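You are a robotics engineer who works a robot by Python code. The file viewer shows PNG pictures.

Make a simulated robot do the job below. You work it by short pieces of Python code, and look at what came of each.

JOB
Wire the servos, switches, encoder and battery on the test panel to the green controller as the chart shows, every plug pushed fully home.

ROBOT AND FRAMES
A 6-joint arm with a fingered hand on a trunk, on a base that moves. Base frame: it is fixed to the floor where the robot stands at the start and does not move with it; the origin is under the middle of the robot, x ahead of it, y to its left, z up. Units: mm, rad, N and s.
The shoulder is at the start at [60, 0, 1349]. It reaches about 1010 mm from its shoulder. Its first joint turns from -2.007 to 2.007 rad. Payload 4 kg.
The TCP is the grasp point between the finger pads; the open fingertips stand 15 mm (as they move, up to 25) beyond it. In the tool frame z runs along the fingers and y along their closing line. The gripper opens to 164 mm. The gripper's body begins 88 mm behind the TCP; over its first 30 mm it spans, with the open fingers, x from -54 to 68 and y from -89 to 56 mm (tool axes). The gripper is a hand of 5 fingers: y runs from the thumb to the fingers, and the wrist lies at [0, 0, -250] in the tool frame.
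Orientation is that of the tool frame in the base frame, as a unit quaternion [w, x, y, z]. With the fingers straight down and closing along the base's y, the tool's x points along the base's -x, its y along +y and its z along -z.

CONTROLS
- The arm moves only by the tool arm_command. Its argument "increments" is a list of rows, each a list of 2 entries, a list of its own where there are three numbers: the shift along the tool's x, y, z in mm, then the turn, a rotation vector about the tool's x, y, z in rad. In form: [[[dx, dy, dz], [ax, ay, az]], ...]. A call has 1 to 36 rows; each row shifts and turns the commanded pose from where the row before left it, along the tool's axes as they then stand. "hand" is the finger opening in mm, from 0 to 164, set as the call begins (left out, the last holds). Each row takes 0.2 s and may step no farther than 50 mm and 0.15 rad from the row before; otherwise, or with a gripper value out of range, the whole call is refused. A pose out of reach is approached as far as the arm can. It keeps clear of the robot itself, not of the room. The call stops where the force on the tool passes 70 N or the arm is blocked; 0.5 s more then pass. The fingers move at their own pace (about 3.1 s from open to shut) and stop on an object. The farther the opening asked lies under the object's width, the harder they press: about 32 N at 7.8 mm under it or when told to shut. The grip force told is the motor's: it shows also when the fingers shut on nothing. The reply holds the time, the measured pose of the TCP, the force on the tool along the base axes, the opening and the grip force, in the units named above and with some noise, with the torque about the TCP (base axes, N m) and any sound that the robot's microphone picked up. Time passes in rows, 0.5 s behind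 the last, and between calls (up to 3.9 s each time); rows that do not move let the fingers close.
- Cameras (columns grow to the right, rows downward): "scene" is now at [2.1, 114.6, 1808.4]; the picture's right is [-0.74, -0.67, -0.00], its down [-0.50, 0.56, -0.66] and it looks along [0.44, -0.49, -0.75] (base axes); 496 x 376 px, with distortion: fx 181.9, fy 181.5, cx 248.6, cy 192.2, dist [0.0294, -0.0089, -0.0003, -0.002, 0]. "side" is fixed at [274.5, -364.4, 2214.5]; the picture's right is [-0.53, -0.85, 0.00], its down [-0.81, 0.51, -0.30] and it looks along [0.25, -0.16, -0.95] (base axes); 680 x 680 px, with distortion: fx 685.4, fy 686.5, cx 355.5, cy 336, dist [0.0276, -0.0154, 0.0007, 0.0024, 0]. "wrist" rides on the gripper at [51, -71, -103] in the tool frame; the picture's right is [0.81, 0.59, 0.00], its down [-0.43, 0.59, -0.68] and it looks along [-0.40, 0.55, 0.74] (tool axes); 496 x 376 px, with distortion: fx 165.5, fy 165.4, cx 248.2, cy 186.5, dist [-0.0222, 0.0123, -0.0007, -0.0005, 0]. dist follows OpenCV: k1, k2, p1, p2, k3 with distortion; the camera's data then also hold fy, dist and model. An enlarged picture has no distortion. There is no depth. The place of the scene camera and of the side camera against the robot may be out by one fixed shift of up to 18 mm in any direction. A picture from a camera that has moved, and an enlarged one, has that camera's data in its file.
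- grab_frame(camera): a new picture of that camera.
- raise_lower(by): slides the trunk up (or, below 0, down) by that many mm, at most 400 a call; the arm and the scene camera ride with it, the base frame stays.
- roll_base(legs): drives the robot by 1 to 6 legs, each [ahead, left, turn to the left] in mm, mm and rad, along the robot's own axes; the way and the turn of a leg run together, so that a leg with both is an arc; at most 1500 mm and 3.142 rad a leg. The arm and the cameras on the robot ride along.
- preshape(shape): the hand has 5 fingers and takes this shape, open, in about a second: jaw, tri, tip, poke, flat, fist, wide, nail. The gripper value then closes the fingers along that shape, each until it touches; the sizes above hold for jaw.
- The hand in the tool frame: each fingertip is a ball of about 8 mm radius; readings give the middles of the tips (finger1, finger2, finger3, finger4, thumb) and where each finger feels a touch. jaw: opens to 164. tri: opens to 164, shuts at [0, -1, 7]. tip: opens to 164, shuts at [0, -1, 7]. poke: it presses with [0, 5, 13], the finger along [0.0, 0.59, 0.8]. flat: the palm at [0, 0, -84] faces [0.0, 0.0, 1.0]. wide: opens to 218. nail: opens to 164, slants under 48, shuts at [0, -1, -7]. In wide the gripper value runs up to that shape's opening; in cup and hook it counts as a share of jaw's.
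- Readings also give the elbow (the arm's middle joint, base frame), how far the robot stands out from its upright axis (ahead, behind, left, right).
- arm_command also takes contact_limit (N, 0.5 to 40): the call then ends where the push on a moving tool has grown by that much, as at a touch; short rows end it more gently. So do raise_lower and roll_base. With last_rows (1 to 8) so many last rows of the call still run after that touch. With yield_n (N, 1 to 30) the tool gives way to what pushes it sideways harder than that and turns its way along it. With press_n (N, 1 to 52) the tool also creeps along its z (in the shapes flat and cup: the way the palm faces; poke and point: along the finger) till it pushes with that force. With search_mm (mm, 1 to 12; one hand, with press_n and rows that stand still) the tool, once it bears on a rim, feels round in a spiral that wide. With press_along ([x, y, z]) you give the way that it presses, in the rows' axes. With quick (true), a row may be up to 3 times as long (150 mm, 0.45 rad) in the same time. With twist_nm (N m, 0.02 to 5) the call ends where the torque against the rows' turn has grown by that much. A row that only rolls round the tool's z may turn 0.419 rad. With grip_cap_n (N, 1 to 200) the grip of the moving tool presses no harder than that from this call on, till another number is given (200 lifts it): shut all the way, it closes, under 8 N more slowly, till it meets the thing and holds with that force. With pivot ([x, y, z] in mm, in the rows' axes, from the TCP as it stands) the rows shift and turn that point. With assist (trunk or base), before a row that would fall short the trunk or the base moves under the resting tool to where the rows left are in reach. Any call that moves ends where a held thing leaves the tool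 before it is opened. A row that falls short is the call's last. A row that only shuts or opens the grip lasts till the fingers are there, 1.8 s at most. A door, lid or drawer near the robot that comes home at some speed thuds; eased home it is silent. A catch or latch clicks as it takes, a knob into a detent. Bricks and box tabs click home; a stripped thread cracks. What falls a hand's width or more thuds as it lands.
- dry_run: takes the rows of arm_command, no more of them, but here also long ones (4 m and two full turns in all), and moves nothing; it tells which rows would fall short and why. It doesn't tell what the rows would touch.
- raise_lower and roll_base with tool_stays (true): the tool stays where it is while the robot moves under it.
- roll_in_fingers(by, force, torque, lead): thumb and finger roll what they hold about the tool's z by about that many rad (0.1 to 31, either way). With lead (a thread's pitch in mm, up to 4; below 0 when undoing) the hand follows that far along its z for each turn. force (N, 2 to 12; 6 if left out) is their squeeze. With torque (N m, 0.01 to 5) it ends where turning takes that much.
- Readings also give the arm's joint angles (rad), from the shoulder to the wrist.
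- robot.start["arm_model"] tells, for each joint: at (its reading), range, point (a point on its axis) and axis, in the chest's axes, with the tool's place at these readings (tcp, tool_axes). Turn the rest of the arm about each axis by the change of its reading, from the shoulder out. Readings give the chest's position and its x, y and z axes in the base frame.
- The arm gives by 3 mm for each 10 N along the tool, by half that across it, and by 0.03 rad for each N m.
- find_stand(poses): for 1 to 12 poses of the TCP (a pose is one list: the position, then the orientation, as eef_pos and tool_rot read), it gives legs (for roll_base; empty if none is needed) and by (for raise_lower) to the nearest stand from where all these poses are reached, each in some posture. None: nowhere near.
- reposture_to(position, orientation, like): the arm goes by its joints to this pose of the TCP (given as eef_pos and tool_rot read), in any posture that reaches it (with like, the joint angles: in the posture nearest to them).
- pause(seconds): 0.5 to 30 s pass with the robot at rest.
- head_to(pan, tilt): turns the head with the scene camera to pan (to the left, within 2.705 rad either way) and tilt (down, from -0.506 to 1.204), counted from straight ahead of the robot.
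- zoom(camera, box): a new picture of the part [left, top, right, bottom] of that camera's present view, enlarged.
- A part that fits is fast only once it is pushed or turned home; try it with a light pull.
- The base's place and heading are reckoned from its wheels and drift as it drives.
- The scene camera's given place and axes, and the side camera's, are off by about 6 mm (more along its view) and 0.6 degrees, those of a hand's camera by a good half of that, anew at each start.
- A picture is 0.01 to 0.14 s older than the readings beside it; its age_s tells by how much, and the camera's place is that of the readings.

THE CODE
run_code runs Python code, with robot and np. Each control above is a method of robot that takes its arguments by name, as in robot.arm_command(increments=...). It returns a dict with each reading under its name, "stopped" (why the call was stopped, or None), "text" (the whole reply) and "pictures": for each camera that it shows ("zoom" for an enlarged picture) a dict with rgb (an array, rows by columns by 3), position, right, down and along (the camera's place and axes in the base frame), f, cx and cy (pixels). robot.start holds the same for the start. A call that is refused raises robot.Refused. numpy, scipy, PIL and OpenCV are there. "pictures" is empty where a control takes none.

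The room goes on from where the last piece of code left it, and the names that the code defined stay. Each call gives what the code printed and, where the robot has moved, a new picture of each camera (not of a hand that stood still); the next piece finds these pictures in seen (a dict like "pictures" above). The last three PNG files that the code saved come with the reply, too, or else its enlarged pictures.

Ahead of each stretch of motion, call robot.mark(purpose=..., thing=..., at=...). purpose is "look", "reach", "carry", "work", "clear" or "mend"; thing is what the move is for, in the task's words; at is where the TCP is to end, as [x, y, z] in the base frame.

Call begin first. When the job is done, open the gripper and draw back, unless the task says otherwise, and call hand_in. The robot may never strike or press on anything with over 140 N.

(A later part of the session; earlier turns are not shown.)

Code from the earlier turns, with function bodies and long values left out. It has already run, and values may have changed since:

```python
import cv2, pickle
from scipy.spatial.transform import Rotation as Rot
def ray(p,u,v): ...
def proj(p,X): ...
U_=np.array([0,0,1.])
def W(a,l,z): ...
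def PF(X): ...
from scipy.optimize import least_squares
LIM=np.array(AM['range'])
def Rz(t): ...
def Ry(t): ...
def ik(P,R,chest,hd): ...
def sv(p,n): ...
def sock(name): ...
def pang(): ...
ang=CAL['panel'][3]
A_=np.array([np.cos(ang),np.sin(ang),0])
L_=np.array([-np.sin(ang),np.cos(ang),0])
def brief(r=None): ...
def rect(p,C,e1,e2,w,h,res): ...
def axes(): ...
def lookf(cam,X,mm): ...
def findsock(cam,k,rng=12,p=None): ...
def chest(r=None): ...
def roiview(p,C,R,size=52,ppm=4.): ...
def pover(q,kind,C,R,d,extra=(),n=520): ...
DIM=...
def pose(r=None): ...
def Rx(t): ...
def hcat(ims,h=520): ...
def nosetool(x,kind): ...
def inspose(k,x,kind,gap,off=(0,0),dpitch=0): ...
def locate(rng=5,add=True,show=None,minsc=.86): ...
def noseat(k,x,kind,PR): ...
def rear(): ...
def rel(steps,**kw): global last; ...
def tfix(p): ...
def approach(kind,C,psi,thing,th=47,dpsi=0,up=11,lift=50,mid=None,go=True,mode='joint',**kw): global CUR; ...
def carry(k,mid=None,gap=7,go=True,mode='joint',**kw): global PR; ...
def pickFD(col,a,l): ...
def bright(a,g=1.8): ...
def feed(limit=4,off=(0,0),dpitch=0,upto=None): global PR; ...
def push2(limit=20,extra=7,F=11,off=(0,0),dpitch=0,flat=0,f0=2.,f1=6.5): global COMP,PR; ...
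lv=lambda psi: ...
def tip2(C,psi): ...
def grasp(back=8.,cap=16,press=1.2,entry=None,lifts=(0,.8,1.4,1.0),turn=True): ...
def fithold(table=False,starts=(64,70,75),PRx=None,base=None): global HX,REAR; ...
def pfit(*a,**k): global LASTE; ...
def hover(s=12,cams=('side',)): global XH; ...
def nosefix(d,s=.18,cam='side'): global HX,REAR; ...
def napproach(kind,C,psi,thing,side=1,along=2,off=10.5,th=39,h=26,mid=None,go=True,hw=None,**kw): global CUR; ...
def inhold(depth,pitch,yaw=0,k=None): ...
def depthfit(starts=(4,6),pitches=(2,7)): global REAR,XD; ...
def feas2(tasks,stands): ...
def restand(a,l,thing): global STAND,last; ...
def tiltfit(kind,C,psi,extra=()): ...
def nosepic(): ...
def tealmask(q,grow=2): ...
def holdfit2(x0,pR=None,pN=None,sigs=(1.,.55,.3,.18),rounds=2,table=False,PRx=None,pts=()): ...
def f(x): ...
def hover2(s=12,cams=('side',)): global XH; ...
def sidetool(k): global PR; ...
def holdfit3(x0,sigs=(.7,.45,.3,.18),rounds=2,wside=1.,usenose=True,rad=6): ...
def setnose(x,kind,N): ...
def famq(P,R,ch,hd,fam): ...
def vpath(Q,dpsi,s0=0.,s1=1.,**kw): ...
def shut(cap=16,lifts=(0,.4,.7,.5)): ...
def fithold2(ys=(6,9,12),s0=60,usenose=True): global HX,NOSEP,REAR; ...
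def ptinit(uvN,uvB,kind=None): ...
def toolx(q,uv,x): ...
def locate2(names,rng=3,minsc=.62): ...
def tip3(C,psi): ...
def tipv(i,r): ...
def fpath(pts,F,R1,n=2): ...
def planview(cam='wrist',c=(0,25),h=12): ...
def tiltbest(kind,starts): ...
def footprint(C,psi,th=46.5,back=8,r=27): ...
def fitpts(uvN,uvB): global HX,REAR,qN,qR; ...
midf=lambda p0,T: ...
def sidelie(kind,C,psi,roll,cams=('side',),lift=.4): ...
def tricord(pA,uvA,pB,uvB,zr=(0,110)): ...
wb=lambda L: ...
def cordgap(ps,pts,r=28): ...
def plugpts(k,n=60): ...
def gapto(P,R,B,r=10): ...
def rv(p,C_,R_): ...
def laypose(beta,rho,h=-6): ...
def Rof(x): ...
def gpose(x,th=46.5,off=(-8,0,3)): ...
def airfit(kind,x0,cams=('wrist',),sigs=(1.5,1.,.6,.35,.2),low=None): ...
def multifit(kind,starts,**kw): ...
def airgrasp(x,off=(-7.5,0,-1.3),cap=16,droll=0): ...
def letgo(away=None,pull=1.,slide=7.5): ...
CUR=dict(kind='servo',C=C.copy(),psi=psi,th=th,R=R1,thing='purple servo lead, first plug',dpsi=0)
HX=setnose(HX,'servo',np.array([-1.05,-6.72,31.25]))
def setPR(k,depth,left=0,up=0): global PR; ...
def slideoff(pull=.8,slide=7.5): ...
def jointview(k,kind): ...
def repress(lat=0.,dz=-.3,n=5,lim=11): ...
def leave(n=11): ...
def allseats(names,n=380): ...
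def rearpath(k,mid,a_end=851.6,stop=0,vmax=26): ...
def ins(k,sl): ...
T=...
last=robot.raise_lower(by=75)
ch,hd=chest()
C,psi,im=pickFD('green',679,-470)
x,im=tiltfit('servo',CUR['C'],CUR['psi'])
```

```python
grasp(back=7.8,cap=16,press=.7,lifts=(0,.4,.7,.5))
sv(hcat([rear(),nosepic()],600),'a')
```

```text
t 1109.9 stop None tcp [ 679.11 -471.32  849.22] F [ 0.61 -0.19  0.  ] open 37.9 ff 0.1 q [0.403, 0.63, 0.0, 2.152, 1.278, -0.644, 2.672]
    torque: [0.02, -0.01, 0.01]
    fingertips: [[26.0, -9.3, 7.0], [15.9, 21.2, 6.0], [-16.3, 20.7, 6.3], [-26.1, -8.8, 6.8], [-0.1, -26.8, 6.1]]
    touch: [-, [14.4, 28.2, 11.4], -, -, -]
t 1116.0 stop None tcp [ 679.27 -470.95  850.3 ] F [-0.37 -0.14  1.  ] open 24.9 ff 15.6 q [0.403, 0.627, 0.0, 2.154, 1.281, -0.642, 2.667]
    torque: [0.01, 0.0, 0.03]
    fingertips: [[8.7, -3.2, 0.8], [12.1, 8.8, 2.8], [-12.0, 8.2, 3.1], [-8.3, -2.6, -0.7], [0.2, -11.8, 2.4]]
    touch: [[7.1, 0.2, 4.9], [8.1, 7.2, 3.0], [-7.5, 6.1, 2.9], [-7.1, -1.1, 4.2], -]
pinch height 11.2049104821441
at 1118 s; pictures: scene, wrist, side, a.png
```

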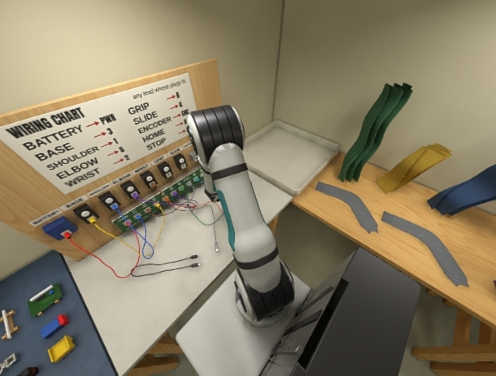

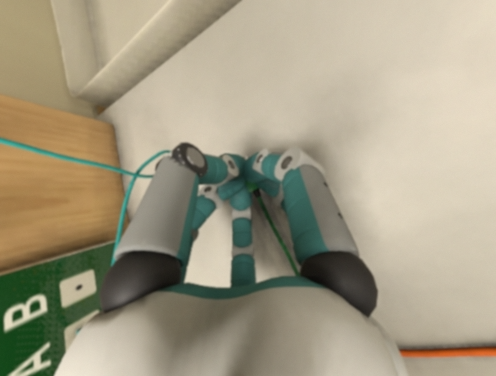

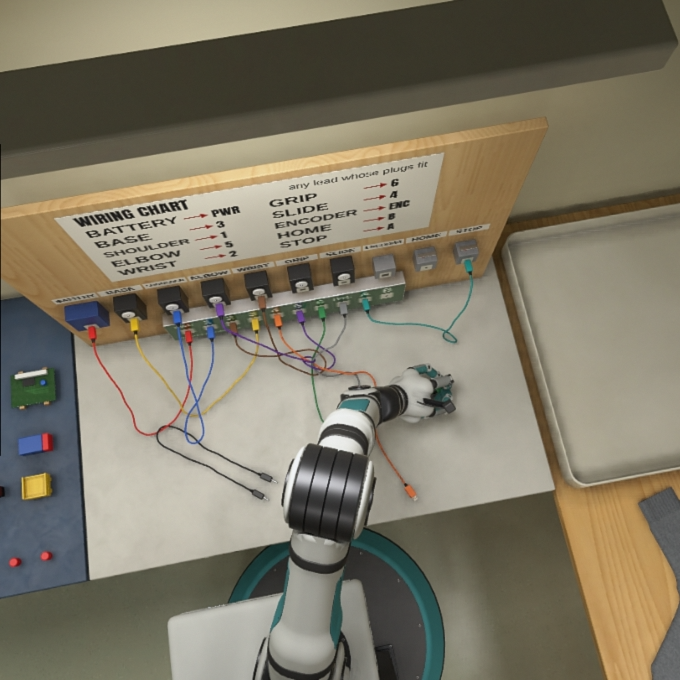

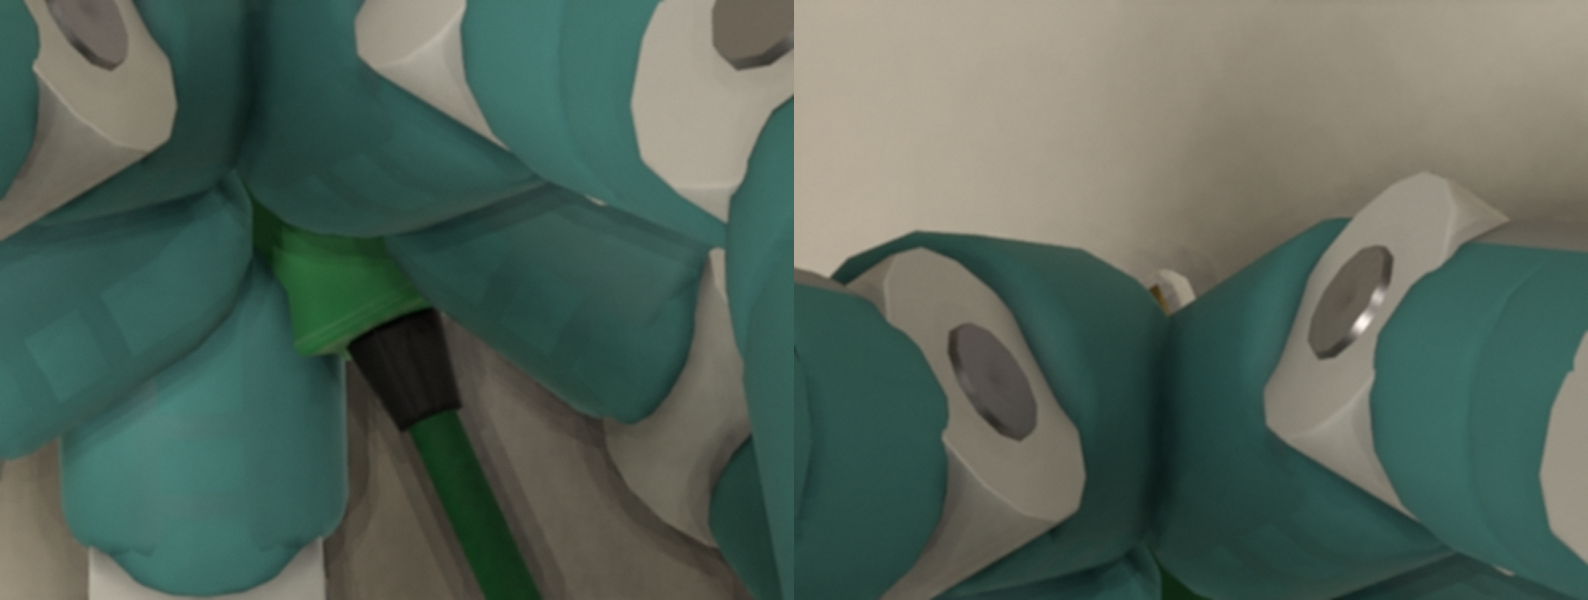

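```python
fitpts([1165-794,270],[431,419])
print(HX,np.degrees(HX[3:]),nosetool(HX,'servo'))
ps=carry('GRIP',mid=lambda p0,T:[p0+W(-15,40,130)-W(0,0,0),T-120*A_-25*L_+25*U_],gap=10,s0=.1,s1=.86,fam='+',go=False)
```

```text
init [0.15 6.45 9.45] [-0.03 51.85  0.54] [ 0.04 -0.11  0.01  0.08 -0.1  -0.01  0.23]
hold [0.16 6.28 9.42] roll,slant,yaw [ 1.23 52.61  0.94] nose [-0.17 -5.86 25.31] priors [ 0.31 -0.1  -0.59] [(4048, 0.161), (459, 0.071)] low 12.58 sd [0.08 0.11 0.17] [1.41 0.4  0.2 ]
[0.16 6.28 9.42 0.   0.92 0.02] [ 0.   52.61  0.94] [-0.17 -5.86 25.31]
plan: 17 rows, margin 0.20 (end 0.36), max dq 0.04, table 5.4 (mid 42.5), panel 8.7, pitch -12..3, q end [0.23 0.24 0.   2.21 2.44 0.27 0.55]
every row is in reach
at 1123 s; pictures: scene, wrist, side, a.png
```

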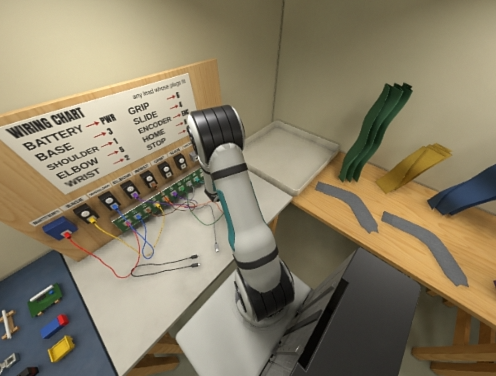

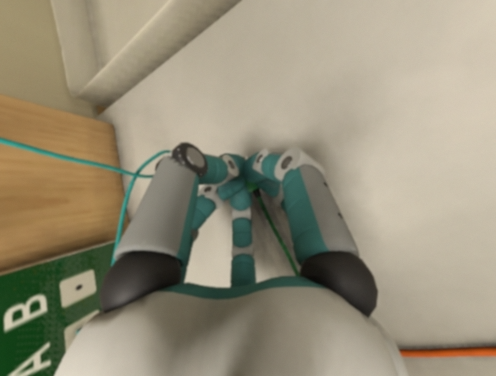

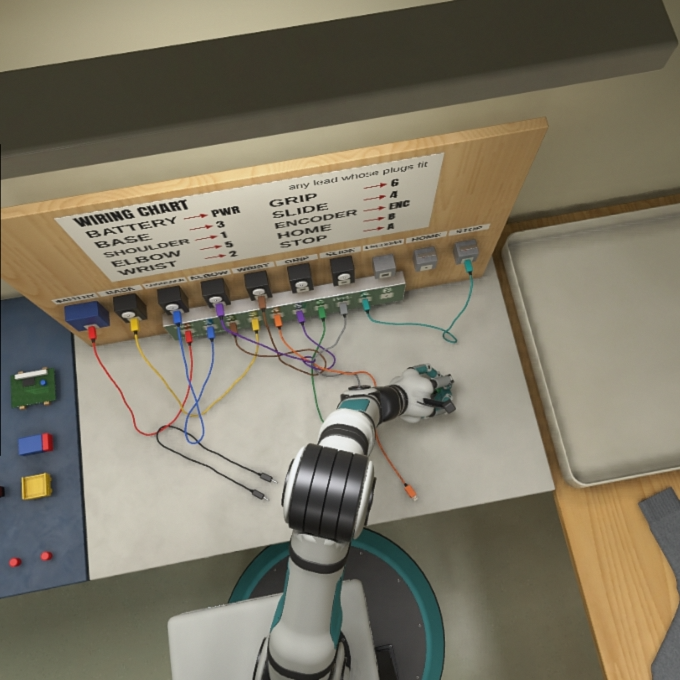

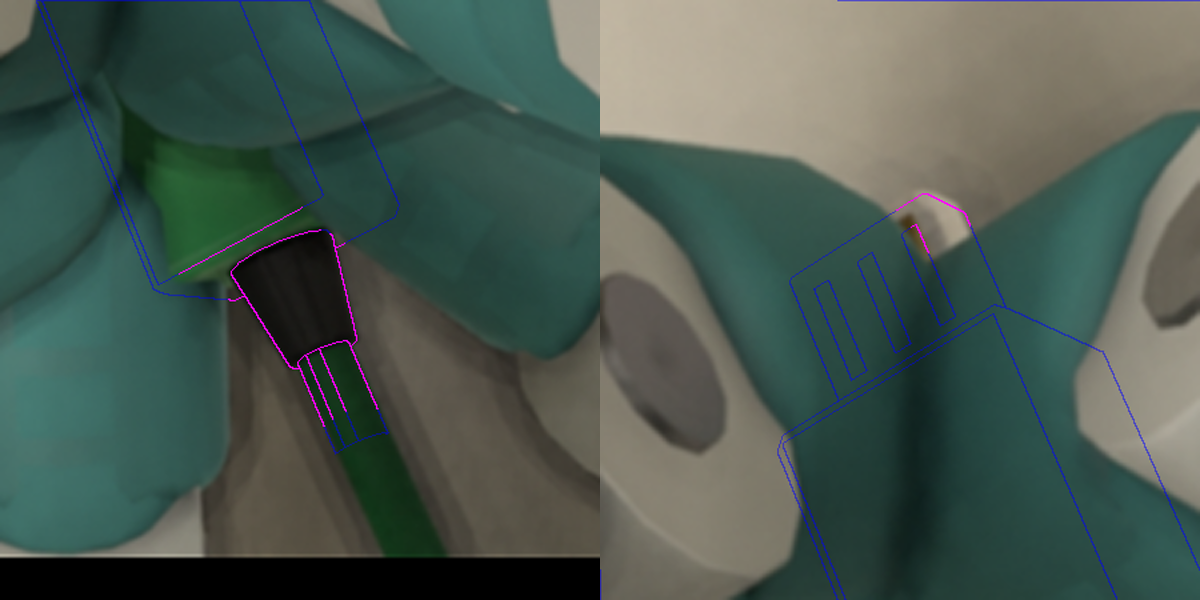

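```python
ps=carry('GRIP',mid=lambda p0,T:[p0+W(-15,40,130)-W(0,0,0),T-120*A_-25*L_+25*U_],gap=10,s0=.1,s1=.86,fam='+',go=True)
PR=locate2(['SLIDE','ENCODER','HOME','B'])
sv(hcat([rear(),nosepic()],600),'a')
```

```text
plan: 17 rows, margin 0.20 (end 0.36), max dq 0.04, table 5.4 (mid 42.5), panel 8.7, pitch -12..3, q end [0.23 0.24 0.   2.21 2.44 0.27 0.55]
every row is in reach
t 1128.6 stop None tcp [ 849.11 -228.9  1020.36] F [ 0.   0.  -0.5] open 24.9 ff 15.8 q [0.227, 0.241, 0.0, 2.201, 2.47, 0.26, 0.527]
    torque: [0.0, 0.02, 0.0]
    fingertips: [[8.0, -2.7, 1.3], [12.1, 8.8, 2.8], [-12.0, 8.2, 3.1], [-8.3, -2.6, -0.7], [0.2, -11.8, 2.4]]
    touch: [[7.3, -0.6, 5.1], [7.6, 6.7, 2.9], [-8.0, 6.7, 3.7], [-7.1, -1.5, 3.3], -]
located by ['B', 'SLIDE'] shift [-0.63  0.1  -0.59] turn mrad [ 0.2  -0.19 -0.02] sd [0.39 0.31 0.73] chi 0.07
nose in, left, up [-9.24 -0.04 -1.5 ] yaw, pitch [-0.39 -0.3 ]
located by [('SLIDE', 0.93), ('B', 0.96)] shift [-0.61  0.04 -0.65] turn mrad [ 0.26 -0.26  0.02] sd [0.39 0.31 0.74] res [-0.1  0.  -0.1  0.1  0.   0. ]
at 1134 s; pictures: scene, wrist, side, c.png, a.png
```

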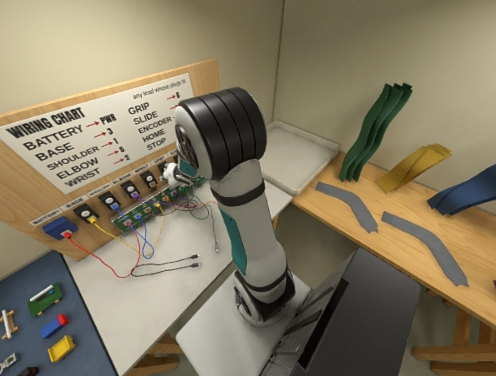

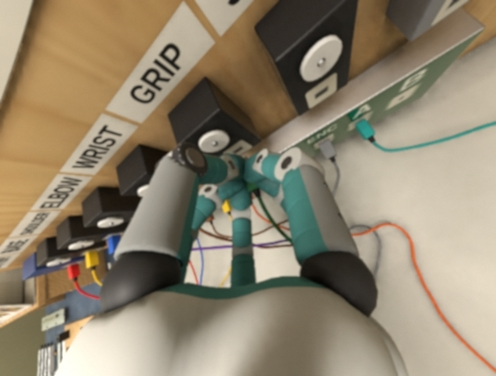

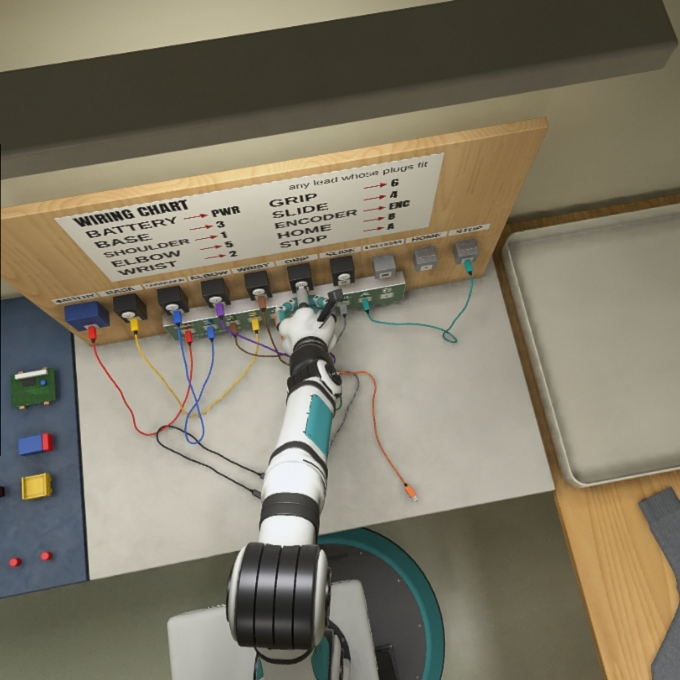

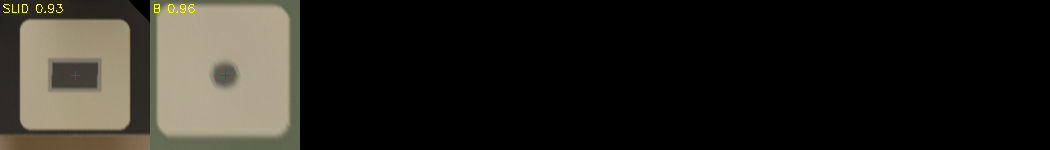

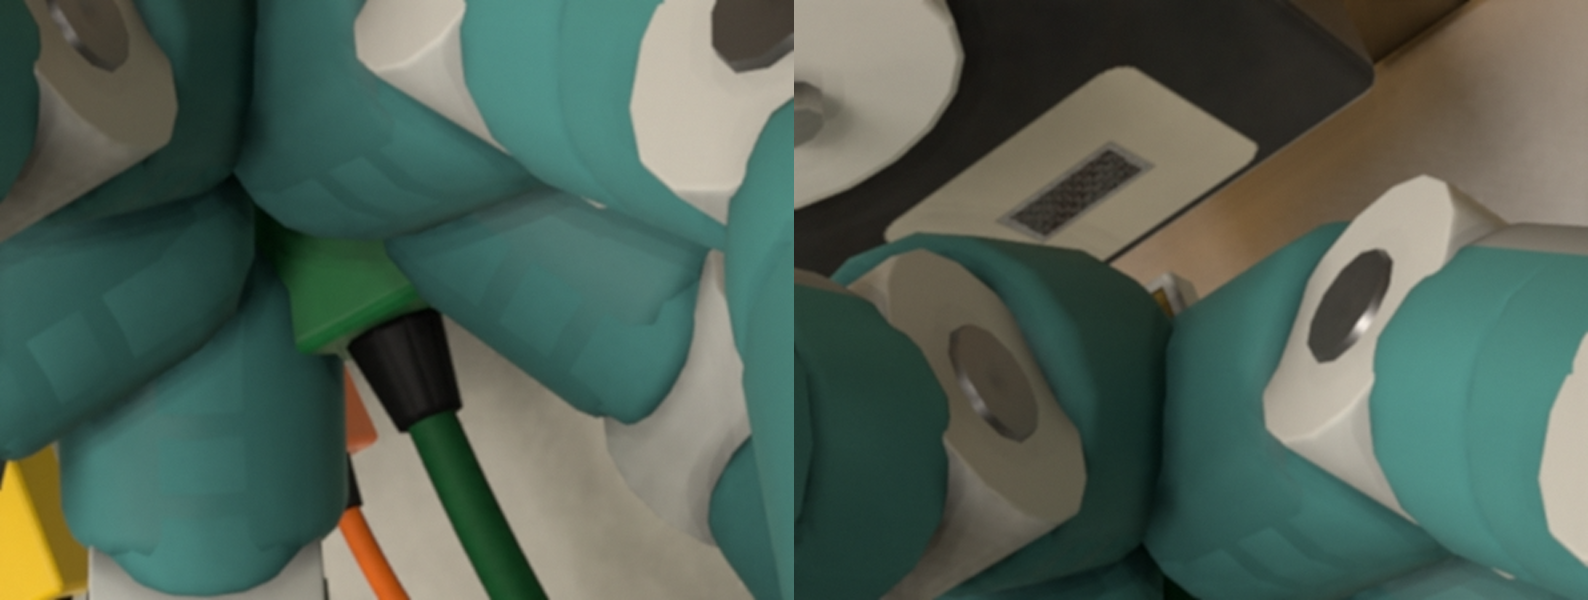

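```python
PR=locate2(['GRIP','SLIDE','B'])
H0=HX.copy()
fitpts([1167-794,272],[433,419])
noseat('GRIP',HX,'servo',PR)
s=lookf('side',sock('GRIP')-10*A_,18);sv(bright(s['rgb'],1.2),'b')
```

```text
located by [('GRIP', 0.69), ('SLIDE', 0.93), ('B', 0.96)] shift [ 1.13 -0.57 -3.4 ] turn mrad [-0.89  3.71 -2.8 ] sd [0.28 0.15 0.4 ] res [ 0.1 -0.9 -0.1  0.5  1.1 -0.2 -0.9 -0.4  0.1]
init [0.14 6.72 9.63] [-0.03 52.13  0.7 ] [ 0.05 -0.15  0.01  0.1  -0.12 -0.02  0.3 ]
hold [0.13 6.53 9.61] roll,slant,yaw [-0.21 54.26  1.26] nose [-0.3  -5.15 25.84] priors [0.35 0.62 0.11] [(3655, 0.242), (513, 0.133)] low 183.59 sd [0.09 0.12 0.18] [1.53 0.4  0.21]
nose in, left, up [-7.53 -0.67 -5.28] yaw, pitch [-0.24 -2.14]
at 1139 s; pictures: c.png, a.png, b.png
```

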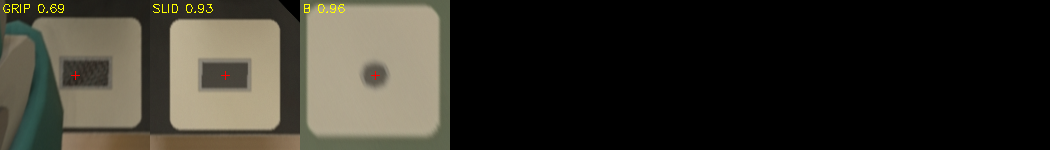

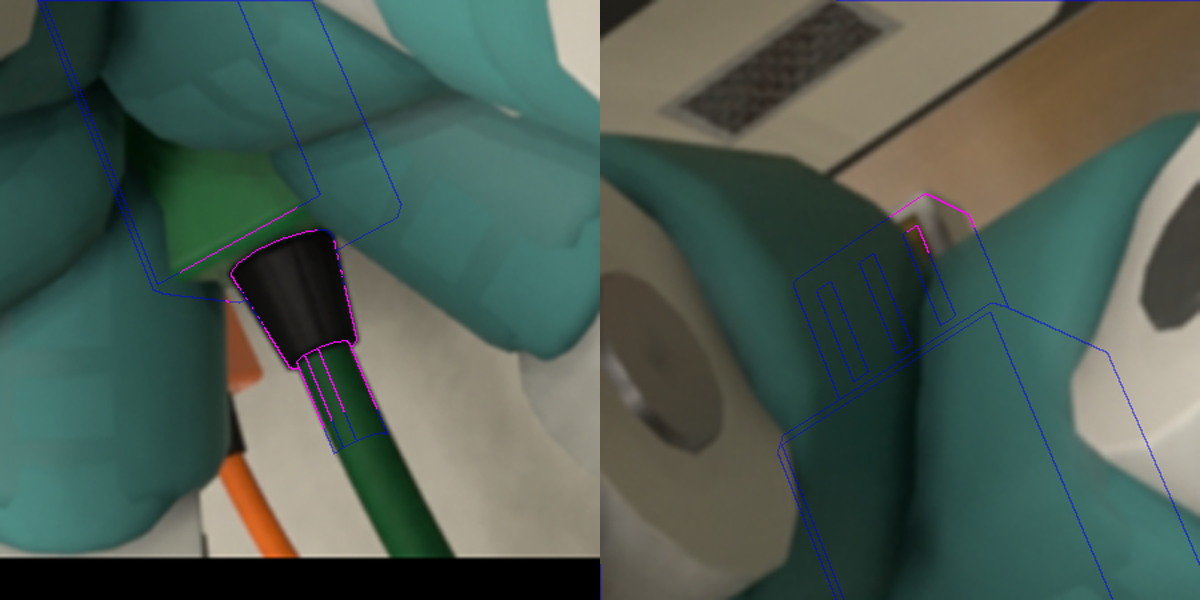

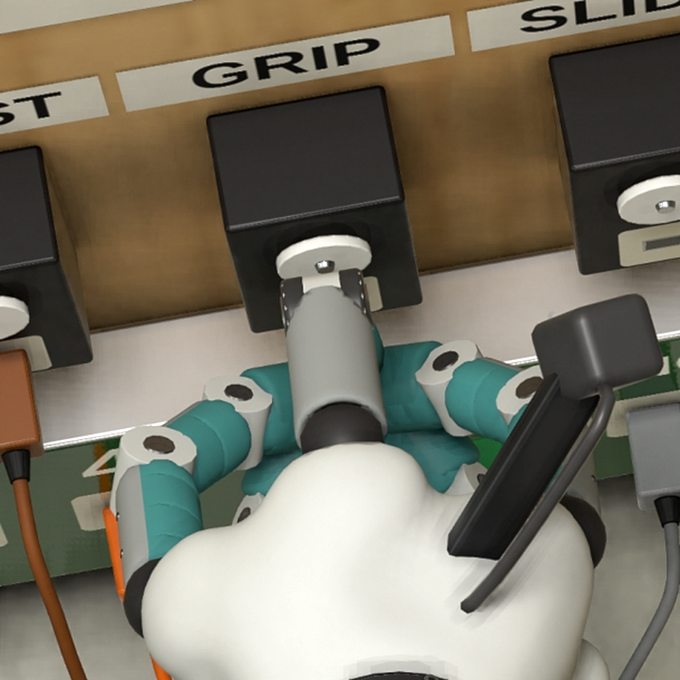

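```python
def holeobs(k,half=8):
    S=sock(k);a,l=axes();p=lookf('wrist',S,12);res=.03
    im,xs,ys=rect(p,S,-l,-U_,2*half,2*half,res);g=cv2.GaussianBlur(im,(0,0),3).astype(float)
    lum=g.mean(2);ref=np.percentile(lum,75)
    m=(lum<ref*.5)&(np.abs(g[...,1]-g[...,0])<14)
    n,lab,st,cen=cv2.connectedComponentsWithStats(cv2.morphologyEx(m.astype(np.uint8),cv2.MORPH_OPEN,np.ones((9,9))))
    i=1+np.argmin([np.hypot(*(c-np.array(m.shape[::-1])/2))+(1e4 if s[4]<3000 else 0) for c,s in zip(cen[1:],st[1:])])
    x,y=xs[0]+cen[i][0]*res,ys[0]+cen[i][1]*res;print(k,'hole at right, down',round(x,2),round(y,2),'size',st[i,2:4]*res)
    v=bright(im,1.2);cv2.drawMarker(v,tuple(cen[i].astype(int)),(255,0,255))
    X=S-l*x-U_*y;d=X-p['position'];return (S,p['position'],d/np.linalg.norm(d)),v
def locate3(names,man):
    P,R=pose();fs=[f for f in (findsock('wrist',k,3) for k in names) if f and f['sc']>.8]
    D=[(sock(f['k']),*ray(f['p'],*f['uv'])) for f in fs]+list(man)
    def res(x):
        dR=Rot.from_rotvec(x[3:]).as_matrix();o=[]
        for X,c,d in D:
            v=X-(P+x[:3]+dR@(c-P));n=np.linalg.norm(v);o.append((v/n-dR@d/np.linalg.norm(d))/np.hypot(.0006,.08/n))
        return np.concatenate(o+[x[:3]/1.,x[3:]/.002])
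    s=least_squares(res,np.zeros(6),loss='soft_l1',x_scale=[1,1,1,.002,.002,.002])
    print('located by',[f['k'] for f in fs],'+',len(man),'shift',PF(s.x[:3]),'turn',s.x[3:]*1e3,'res',s.fun[:-6].round(1))
    return P+s.x[:3],Rot.from_rotvec(s.x[3:]).as_matrix()@R
o1,v1=holeobs('GRIP');o2,v2=holeobs('SLIDE');sv(hcat([v1,v2],500),'a')
PR=locate3(['SLIDE','B'],[o1])
H1=HX.copy();HX=(H0+H1)/2
HX=setnose(HX,'servo',nosetool(HX,'servo')+.5*np.array([.31,-.41,-.86]));print(HX,np.degrees(HX[3:]),nosetool(HX,'servo'))
noseat('GRIP',HX,'servo',PR)
ch,hd=chest()
for sl in (3,8,15,20):
    P,R=inspose('GRIP',HX,'servo',-8,dpitch=np.radians(sl));print(sl,famq(P,R,ch,hd,'+').round(2))
```

```text
GRIP hole at right, down 0.54 -1.77 size [9.12 4.95]
SLIDE hole at right, down -0.2 -1.7 size [9.12 4.89]
located by ['SLIDE', 'B'] + 1 shift [-0.66  0.06 -0.6 ] turn [ 0.29 -0.27  0.11] res [-0.1 -0.  -0.   0.1  0.  -0.  -0.   0.  -0. ]
[0.3  6.2  9.09 0.   0.93 0.02] [ 0.   53.43  1.1 ] [-0.08 -5.71 25.15]
nose in, left, up [-9.49 -0.16 -1.53] yaw, pitch [-0.23 -1.12]
3 [0.23 0.29 0.   2.19 2.61 0.35 0.39]
8 [0.24 0.31 0.   2.23 2.72 0.5  0.27]
15 [0.25 0.36 0.   2.27 2.81 0.7  0.18]
20 [0.25 0.41 0.   2.29 2.84 0.85 0.14]
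at 1143 s; pictures: a.png
```

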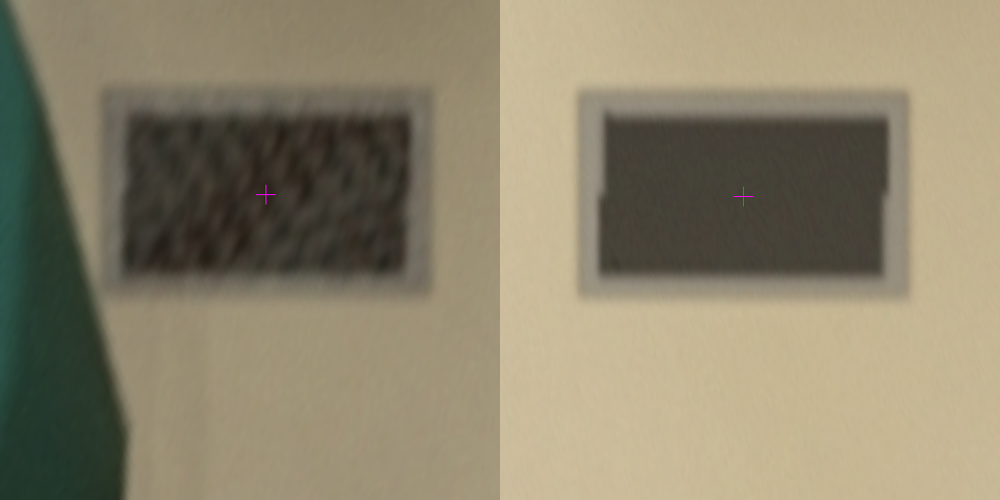

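```python
d=feed(limit=4,dpitch=np.radians(3),upto=4.5)
print(last['text'][-300:])
sv(hcat([jointview('GRIP','servo'),nosepic()],600),'a')
```

```text
nose in, left, up [-9.49 -0.16 -1.53] yaw, pitch [-0.23 -1.12]
t 1146.1 stop stopped in row 10: the force on the tool changed by as much as was asked; the commanded pose now lies on the row's line, as far along as the tool got tcp [ 858.66 -229.93 1020.23] F [-1.5   0.28 -0.2 ] open 24.8 ff 15.6 q [0.232, 0.272, 0.0, 2.203, 2.59, 0.356, 0.401]
    torque: [0.01, 0.02, 0.02]
    fingertips: [[8.0, -2.7, 1.3], [12.1, 8.8, 2.8], [-12.0, 8.2, 3.1], [-8.3, -2.6, -0.7], [0.2, -11.8, 2.4]]
    touch: [[6.6, -0.3, 5.5], [7.9, 6.9, 2.7], [-8.2, 6.1, 3.3], [-7.6, -0.6, 3.6], -]
    stopped in row 10: the force on the tool changed by as much as was asked; the commanded pose now lies on the row's line, as far along as the tool got
located by ['B', 'SLIDE'] shift [-0.11  0.7   0.03] turn mrad [ 0.36  0.31 -0.28] sd [0.36 0.29 0.67] chi 0.09
nose in, left, up [ 1.31 -0.32  0.62] yaw, pitch [0.27 2.86]
ion: [130.5, -189.7, 1124.2]
chest axes: [[0.9333, -0.3591, -0.001], [0.3591, 0.9333, -0.0005], [0.0011, 0.0001, 1.0]]
head pan, tilt: [-0.836, 0.846]
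stopped in row 10: the force on the tool changed by as much as was asked; the commanded pose now lies on the row's line, as far along as the tool got
at 1149 s; pictures: scene, wrist, side, a.png
```

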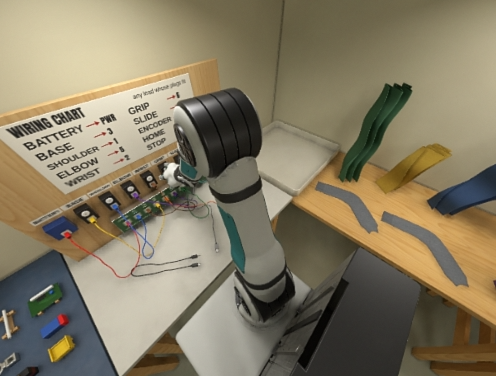

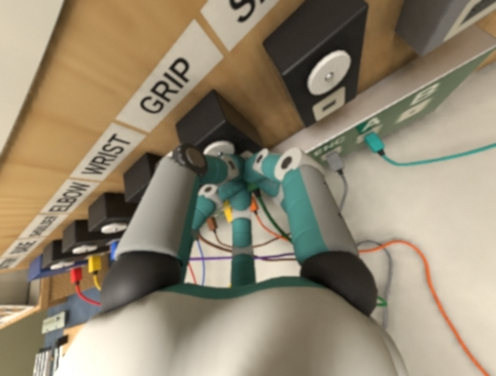

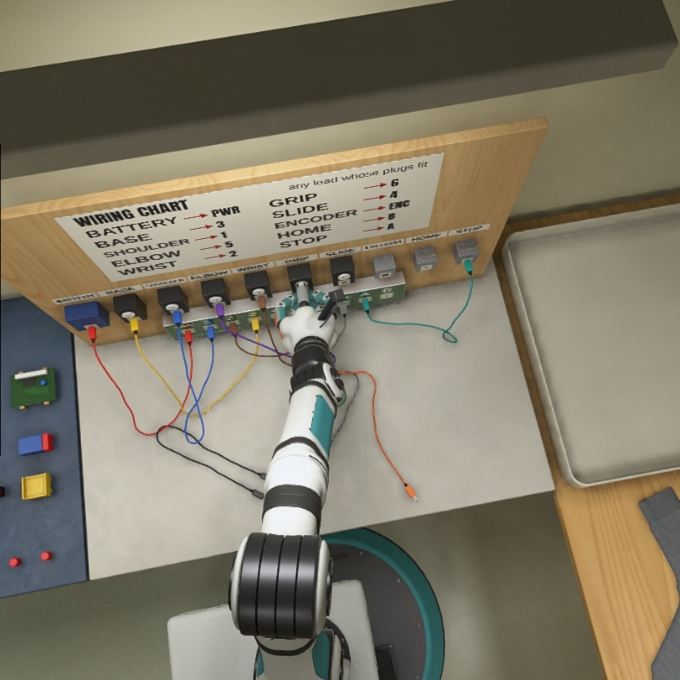

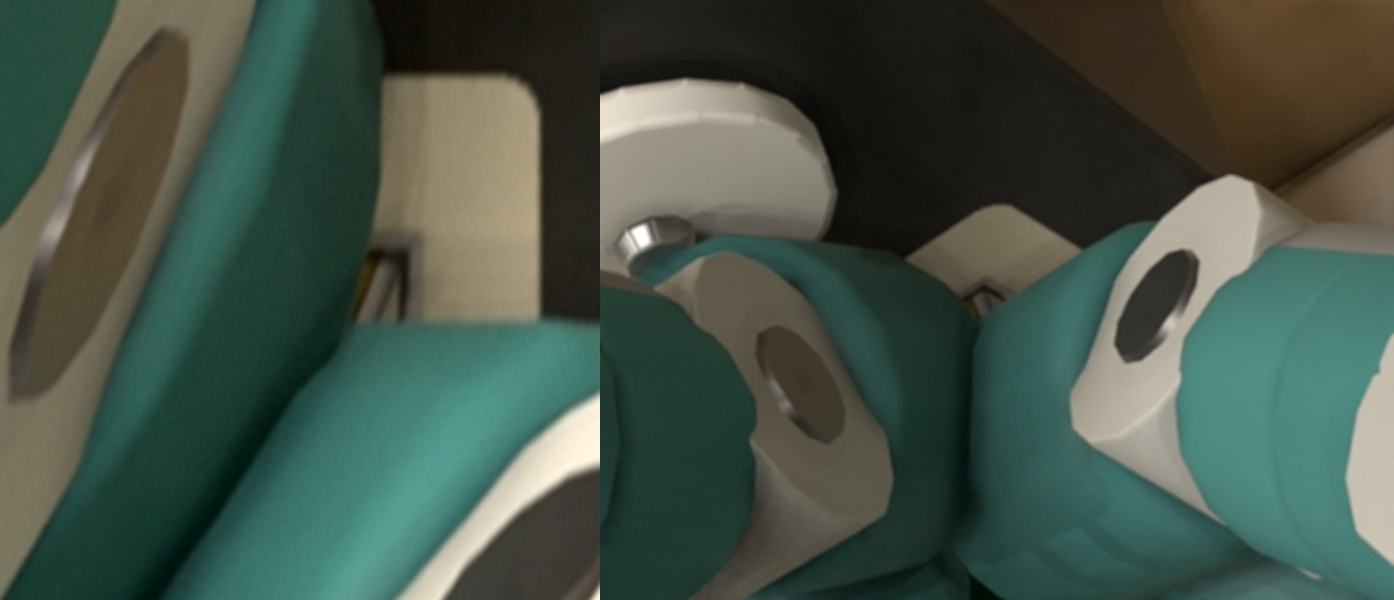

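```python
d=push2(extra=7,dpitch=np.radians(3),flat=np.radians(11),f0=0,f1=5)
print([l for l in last['text'].split('\n') if 'heard' in l or 'sound' in l])
sv(hcat([jointview('GRIP','servo'),rear(),bright(lookf('side',sock('GRIP')-10*A_,18)['rgb'],1.2)],560),'a')
```

```text
nose in, left, up [ 1.31 -0.32  0.62] yaw, pitch [0.27 2.86]
t 1153.4 stop None tcp [ 863.45 -228.82 1019.33] F [-15.41  -2.82   3.6 ] open 25.0 ff 16.1 q [0.237, 0.347, 0.0, 2.26, 2.803, 0.661, 0.192]
    torque: [0.01, 0.08, -0.06]
    fingertips: [[8.1, -2.8, -0.3], [11.1, 8.6, 2.3], [-12.0, 8.2, 3.1], [-5.2, -2.2, -1.4], [-0.3, -11.1, 2.3]]
    touch: [[6.3, -0.2, 3.7], [7.2, 6.3, 3.2], [-8.2, 5.2, 2.5], -, -]
located by ['B', 'SLIDE'] shift [-0.69 -0.11 -0.23] turn mrad [-0.37  0.19 -0.2 ] sd [0.42 0.31 0.58] chi 0.08
nose in, left, up [ 6.84 -0.2   4.31] yaw, pitch [-0.18 14.05]
[]
at 1157 s; pictures: scene, wrist, side, a.png
```

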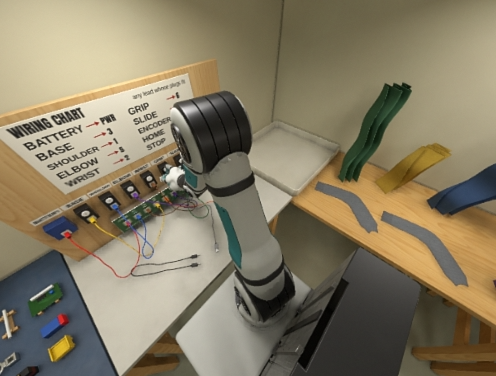

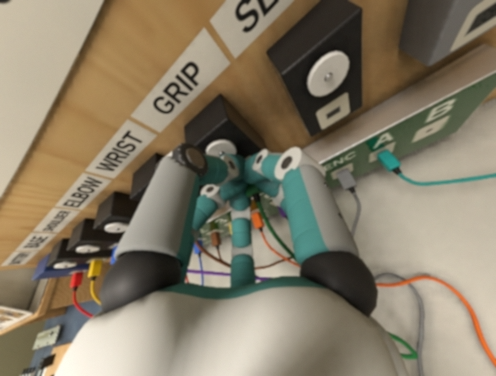

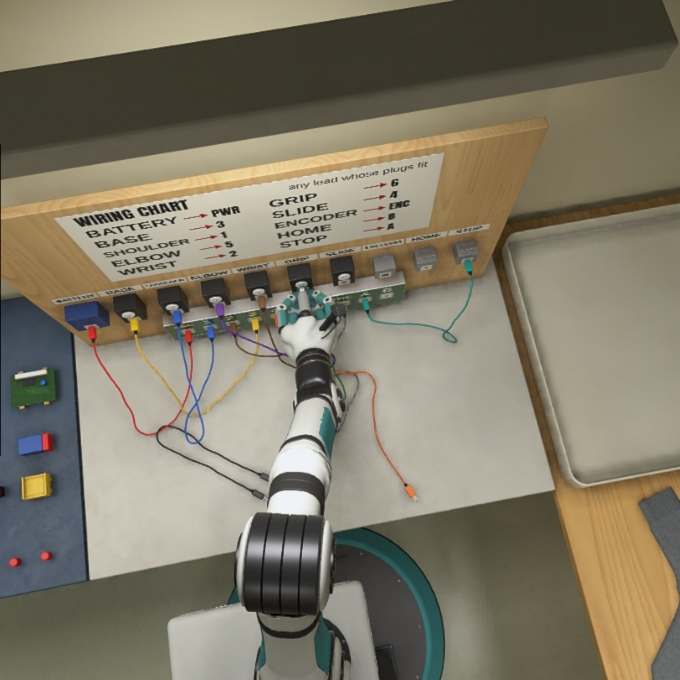

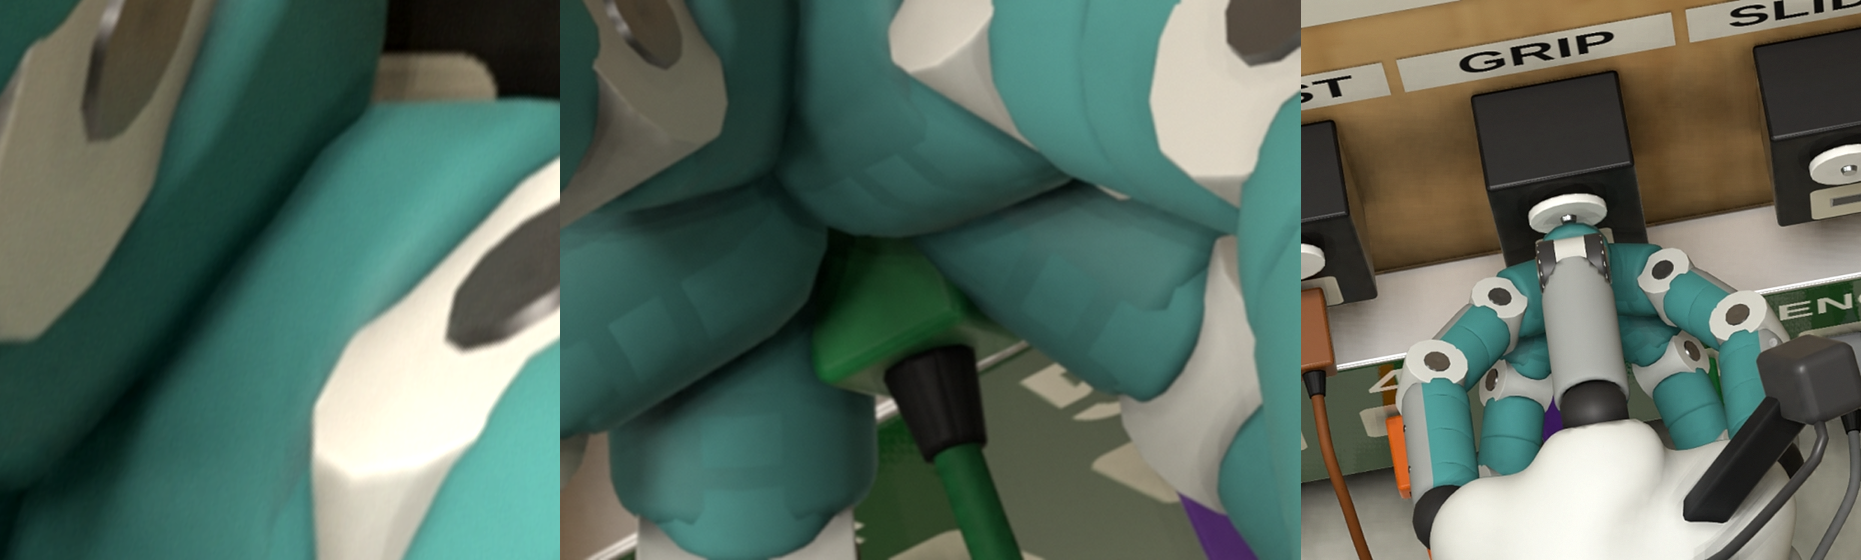

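```python
print(last['text'])
sv(hcat([rear(),bright(lookf('wrist',sock('GRIP')-12*A_,30)['rgb'],1.3)],700),'a')
```

```text
clock: 1153.4
eef_pos: [724.1, -523.2, 1020.1]
tool_rot: [0.313, -0.463, 0.691, -0.459]
ft_force: [-15.4, 2.9, 3.6]
torque: [0.01, 0.08, -0.06]
opening: 25.0
finger_force: 16.1
shape: jaw
fingertips: [[8.1, -2.8, -0.3], [11.1, 8.6, 2.3], [-12.0, 8.2, 3.1], [-5.2, -2.2, -1.4], [-0.3, -11.1, 2.3]]
touch: [[6.3, -0.2, 3.7], [7.2, 6.3, 3.2], [-8.2, 5.2, 2.5], -, -]
joint angles: [0.237, 0.347, 0.0, 2.26, 2.803, 0.661, 0.192]
elbow: [311.2, -302.8, 1442.9]
joints allow a turn about the tool's z of: [2.793, -3.142]
trunk travel left (down, up): [-653.0, 337.0]
robot x, y, heading: [129.9, -188.8, -0.371]
stands out: [691.0, 352.0, 308.0, 308.0]
chest position: [127.7, -189.5, 1124.2]
chest axes: [[0.9332, -0.3592, 0.001], [0.3592, 0.9332, -0.0003], [-0.0009, 0.0006, 1.0]]
head pan, tilt: [-0.836, 0.846]
at 1159 s; pictures: a.png
```

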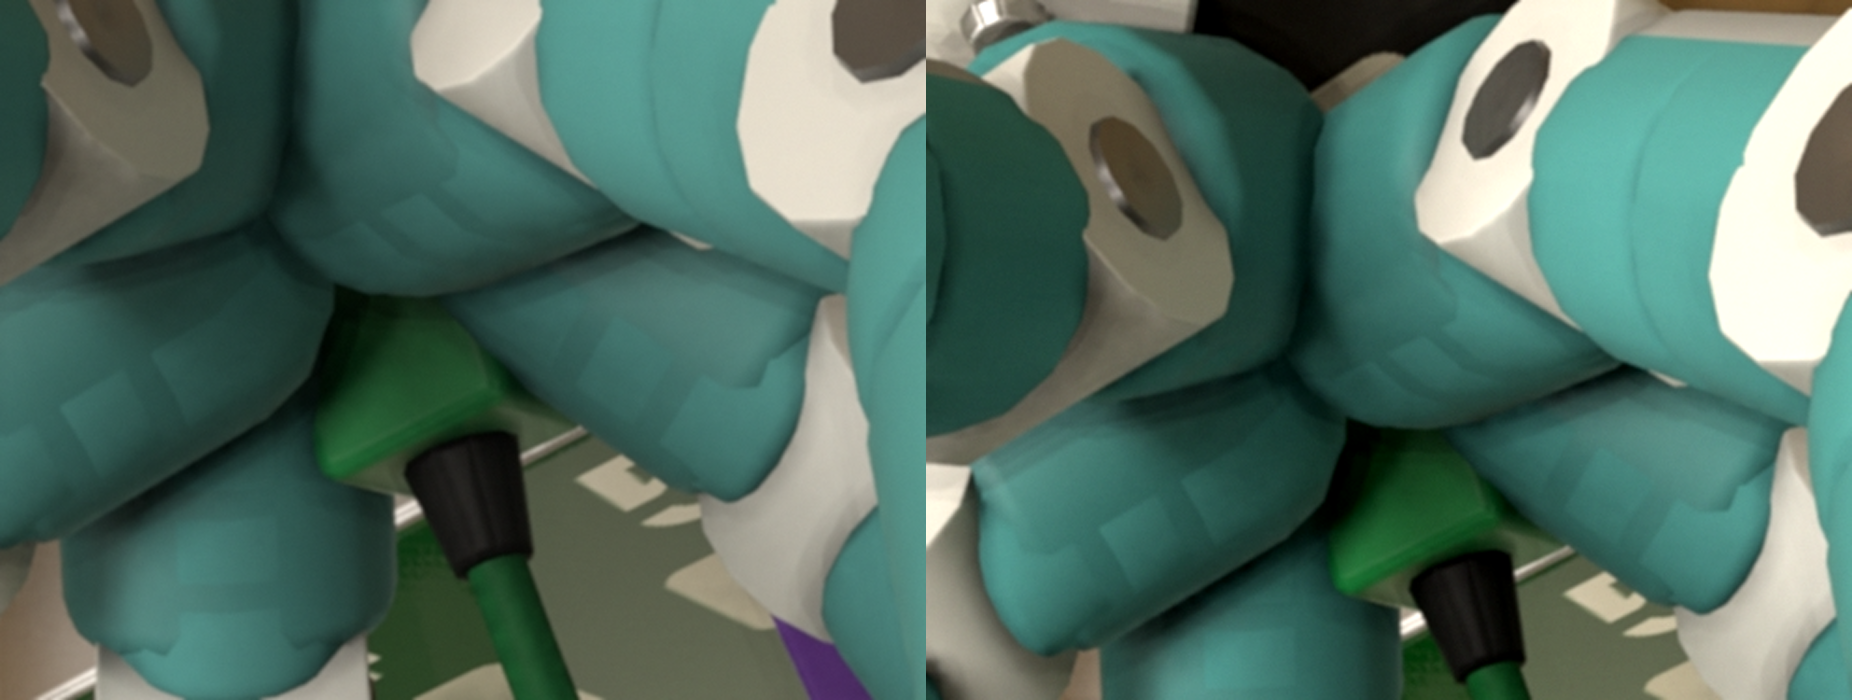

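```python
def rearfit(k,kind,uvB,uvTL=None,uvTR=None,H=700):
    p=rear();q=tfix(p);sc=p['rgb'].shape[0]/H;a,l=axes();S=sock(k);d=DIM[kind]
    def m(x):
        Rp=Rz(pang()+x[1])@Ry(-x[2])@Rx(x[5]);C_=S+x[3]*l+x[4]*U_-(x[0]+12)*Rp[:,0]
        return PR[1].T@(C_-PR[0]),PR[1].T@Rp
    def f(x):
        C_,R_=m(x);o=list((proj(q,C_+R_@[-18.6,0,0])-np.array(uvB)*sc)/2)
        if uvTL: o+=list((proj(q,C_+R_@[-11.8,d[1]/2-.2,d[2]/2-.2])-np.array(uvTL)*sc)/2)
        if uvTR: o+=list((proj(q,C_+R_@[-11.8,-d[1]/2+.2,d[2]/2-.2])-np.array(uvTR)*sc)/2)
        return np.r_[o,x[3]/.3,x[4]/.3,x[5]/.04,x[1]/.1,x[2]/.15]
    s=least_squares(f,[3,0,0,0,0,0]);x=s.x;sd=np.sqrt(np.diag(np.linalg.inv(s.jac.T@s.jac)))
    print('gap',x[0].round(2),'+-',sd[0].round(2),'yaw, pitch, roll',np.degrees(x[[1,2,5]]).round(1),np.degrees(sd[[1,2,5]]).round(1),x[3:5],'res',s.fun.round(1))
    C_,R_=m(x);qq=roiview(q,C_-R_[:,0]*18,R_,size=22,ppm=9);return x,pover(qq,kind,C_,R_,d,n=600)
x,im=rearfit('GRIP','servo',(498,563),(323,472),(492,393));sv(im,'a')
```

```text
gap 4.2 +- 0.48 yaw, pitch, roll [-2.6  6.9 -3.2] [0.9 1.9 1.4] [-0.14 -0.07] res [-1.7 -1.7 -0.5  2.5  1.7 -0.7 -0.5 -0.2 -1.4 -0.5  0.8]
at 1161 s; pictures: a.png
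```

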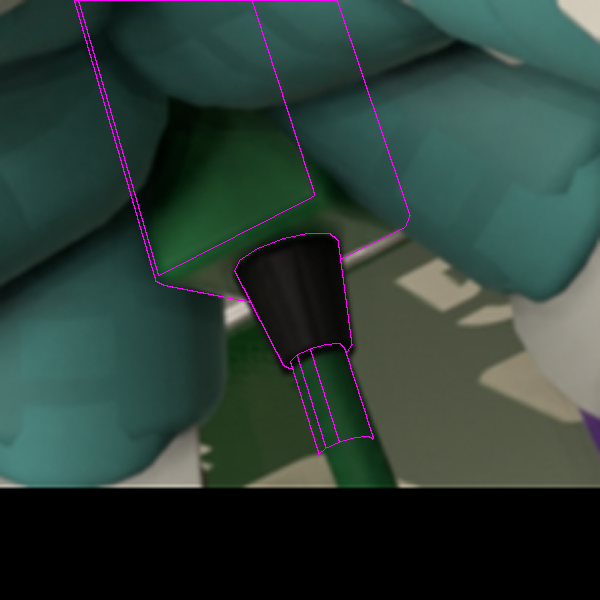

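```python
rel([(0,-.45,.8)]*3)
print([l for l in last['text'].split('\n') if 'heard' in l or 'sound' in l])
PR=locate()
sv(hcat([rear(),bright(lookf('side',sock('GRIP')-10*A_,14)['rgb'],1.2)],700),'a')
```

```text
t 1164.1 stop None tcp [ 864.08 -229.82 1020.37] F [-11.57  -0.27   0.7 ] open 25.0 ff 16.3 q [0.241, 0.347, 0.0, 2.257, 2.794, 0.658, 0.197]
    torque: [0.02, 0.07, 0.0]
    fingertips: [[8.1, -2.8, -0.3], [11.1, 8.6, 2.3], [-12.0, 8.2, 3.1], [-5.2, -2.2, -1.4], [-0.3, -11.1, 2.3]]
    touch: [-, [6.9, 6.1, 2.0], [-8.1, 6.5, 1.7], -, -]
[]
located by ['B', 'SLIDE'] shift [ 0.06  0.6  -0.04] turn mrad [-0.45 -0.    0.18] sd [0.4  0.3  0.58] chi 0.09
at 1167 s; pictures: scene, wrist, side, a.png
```

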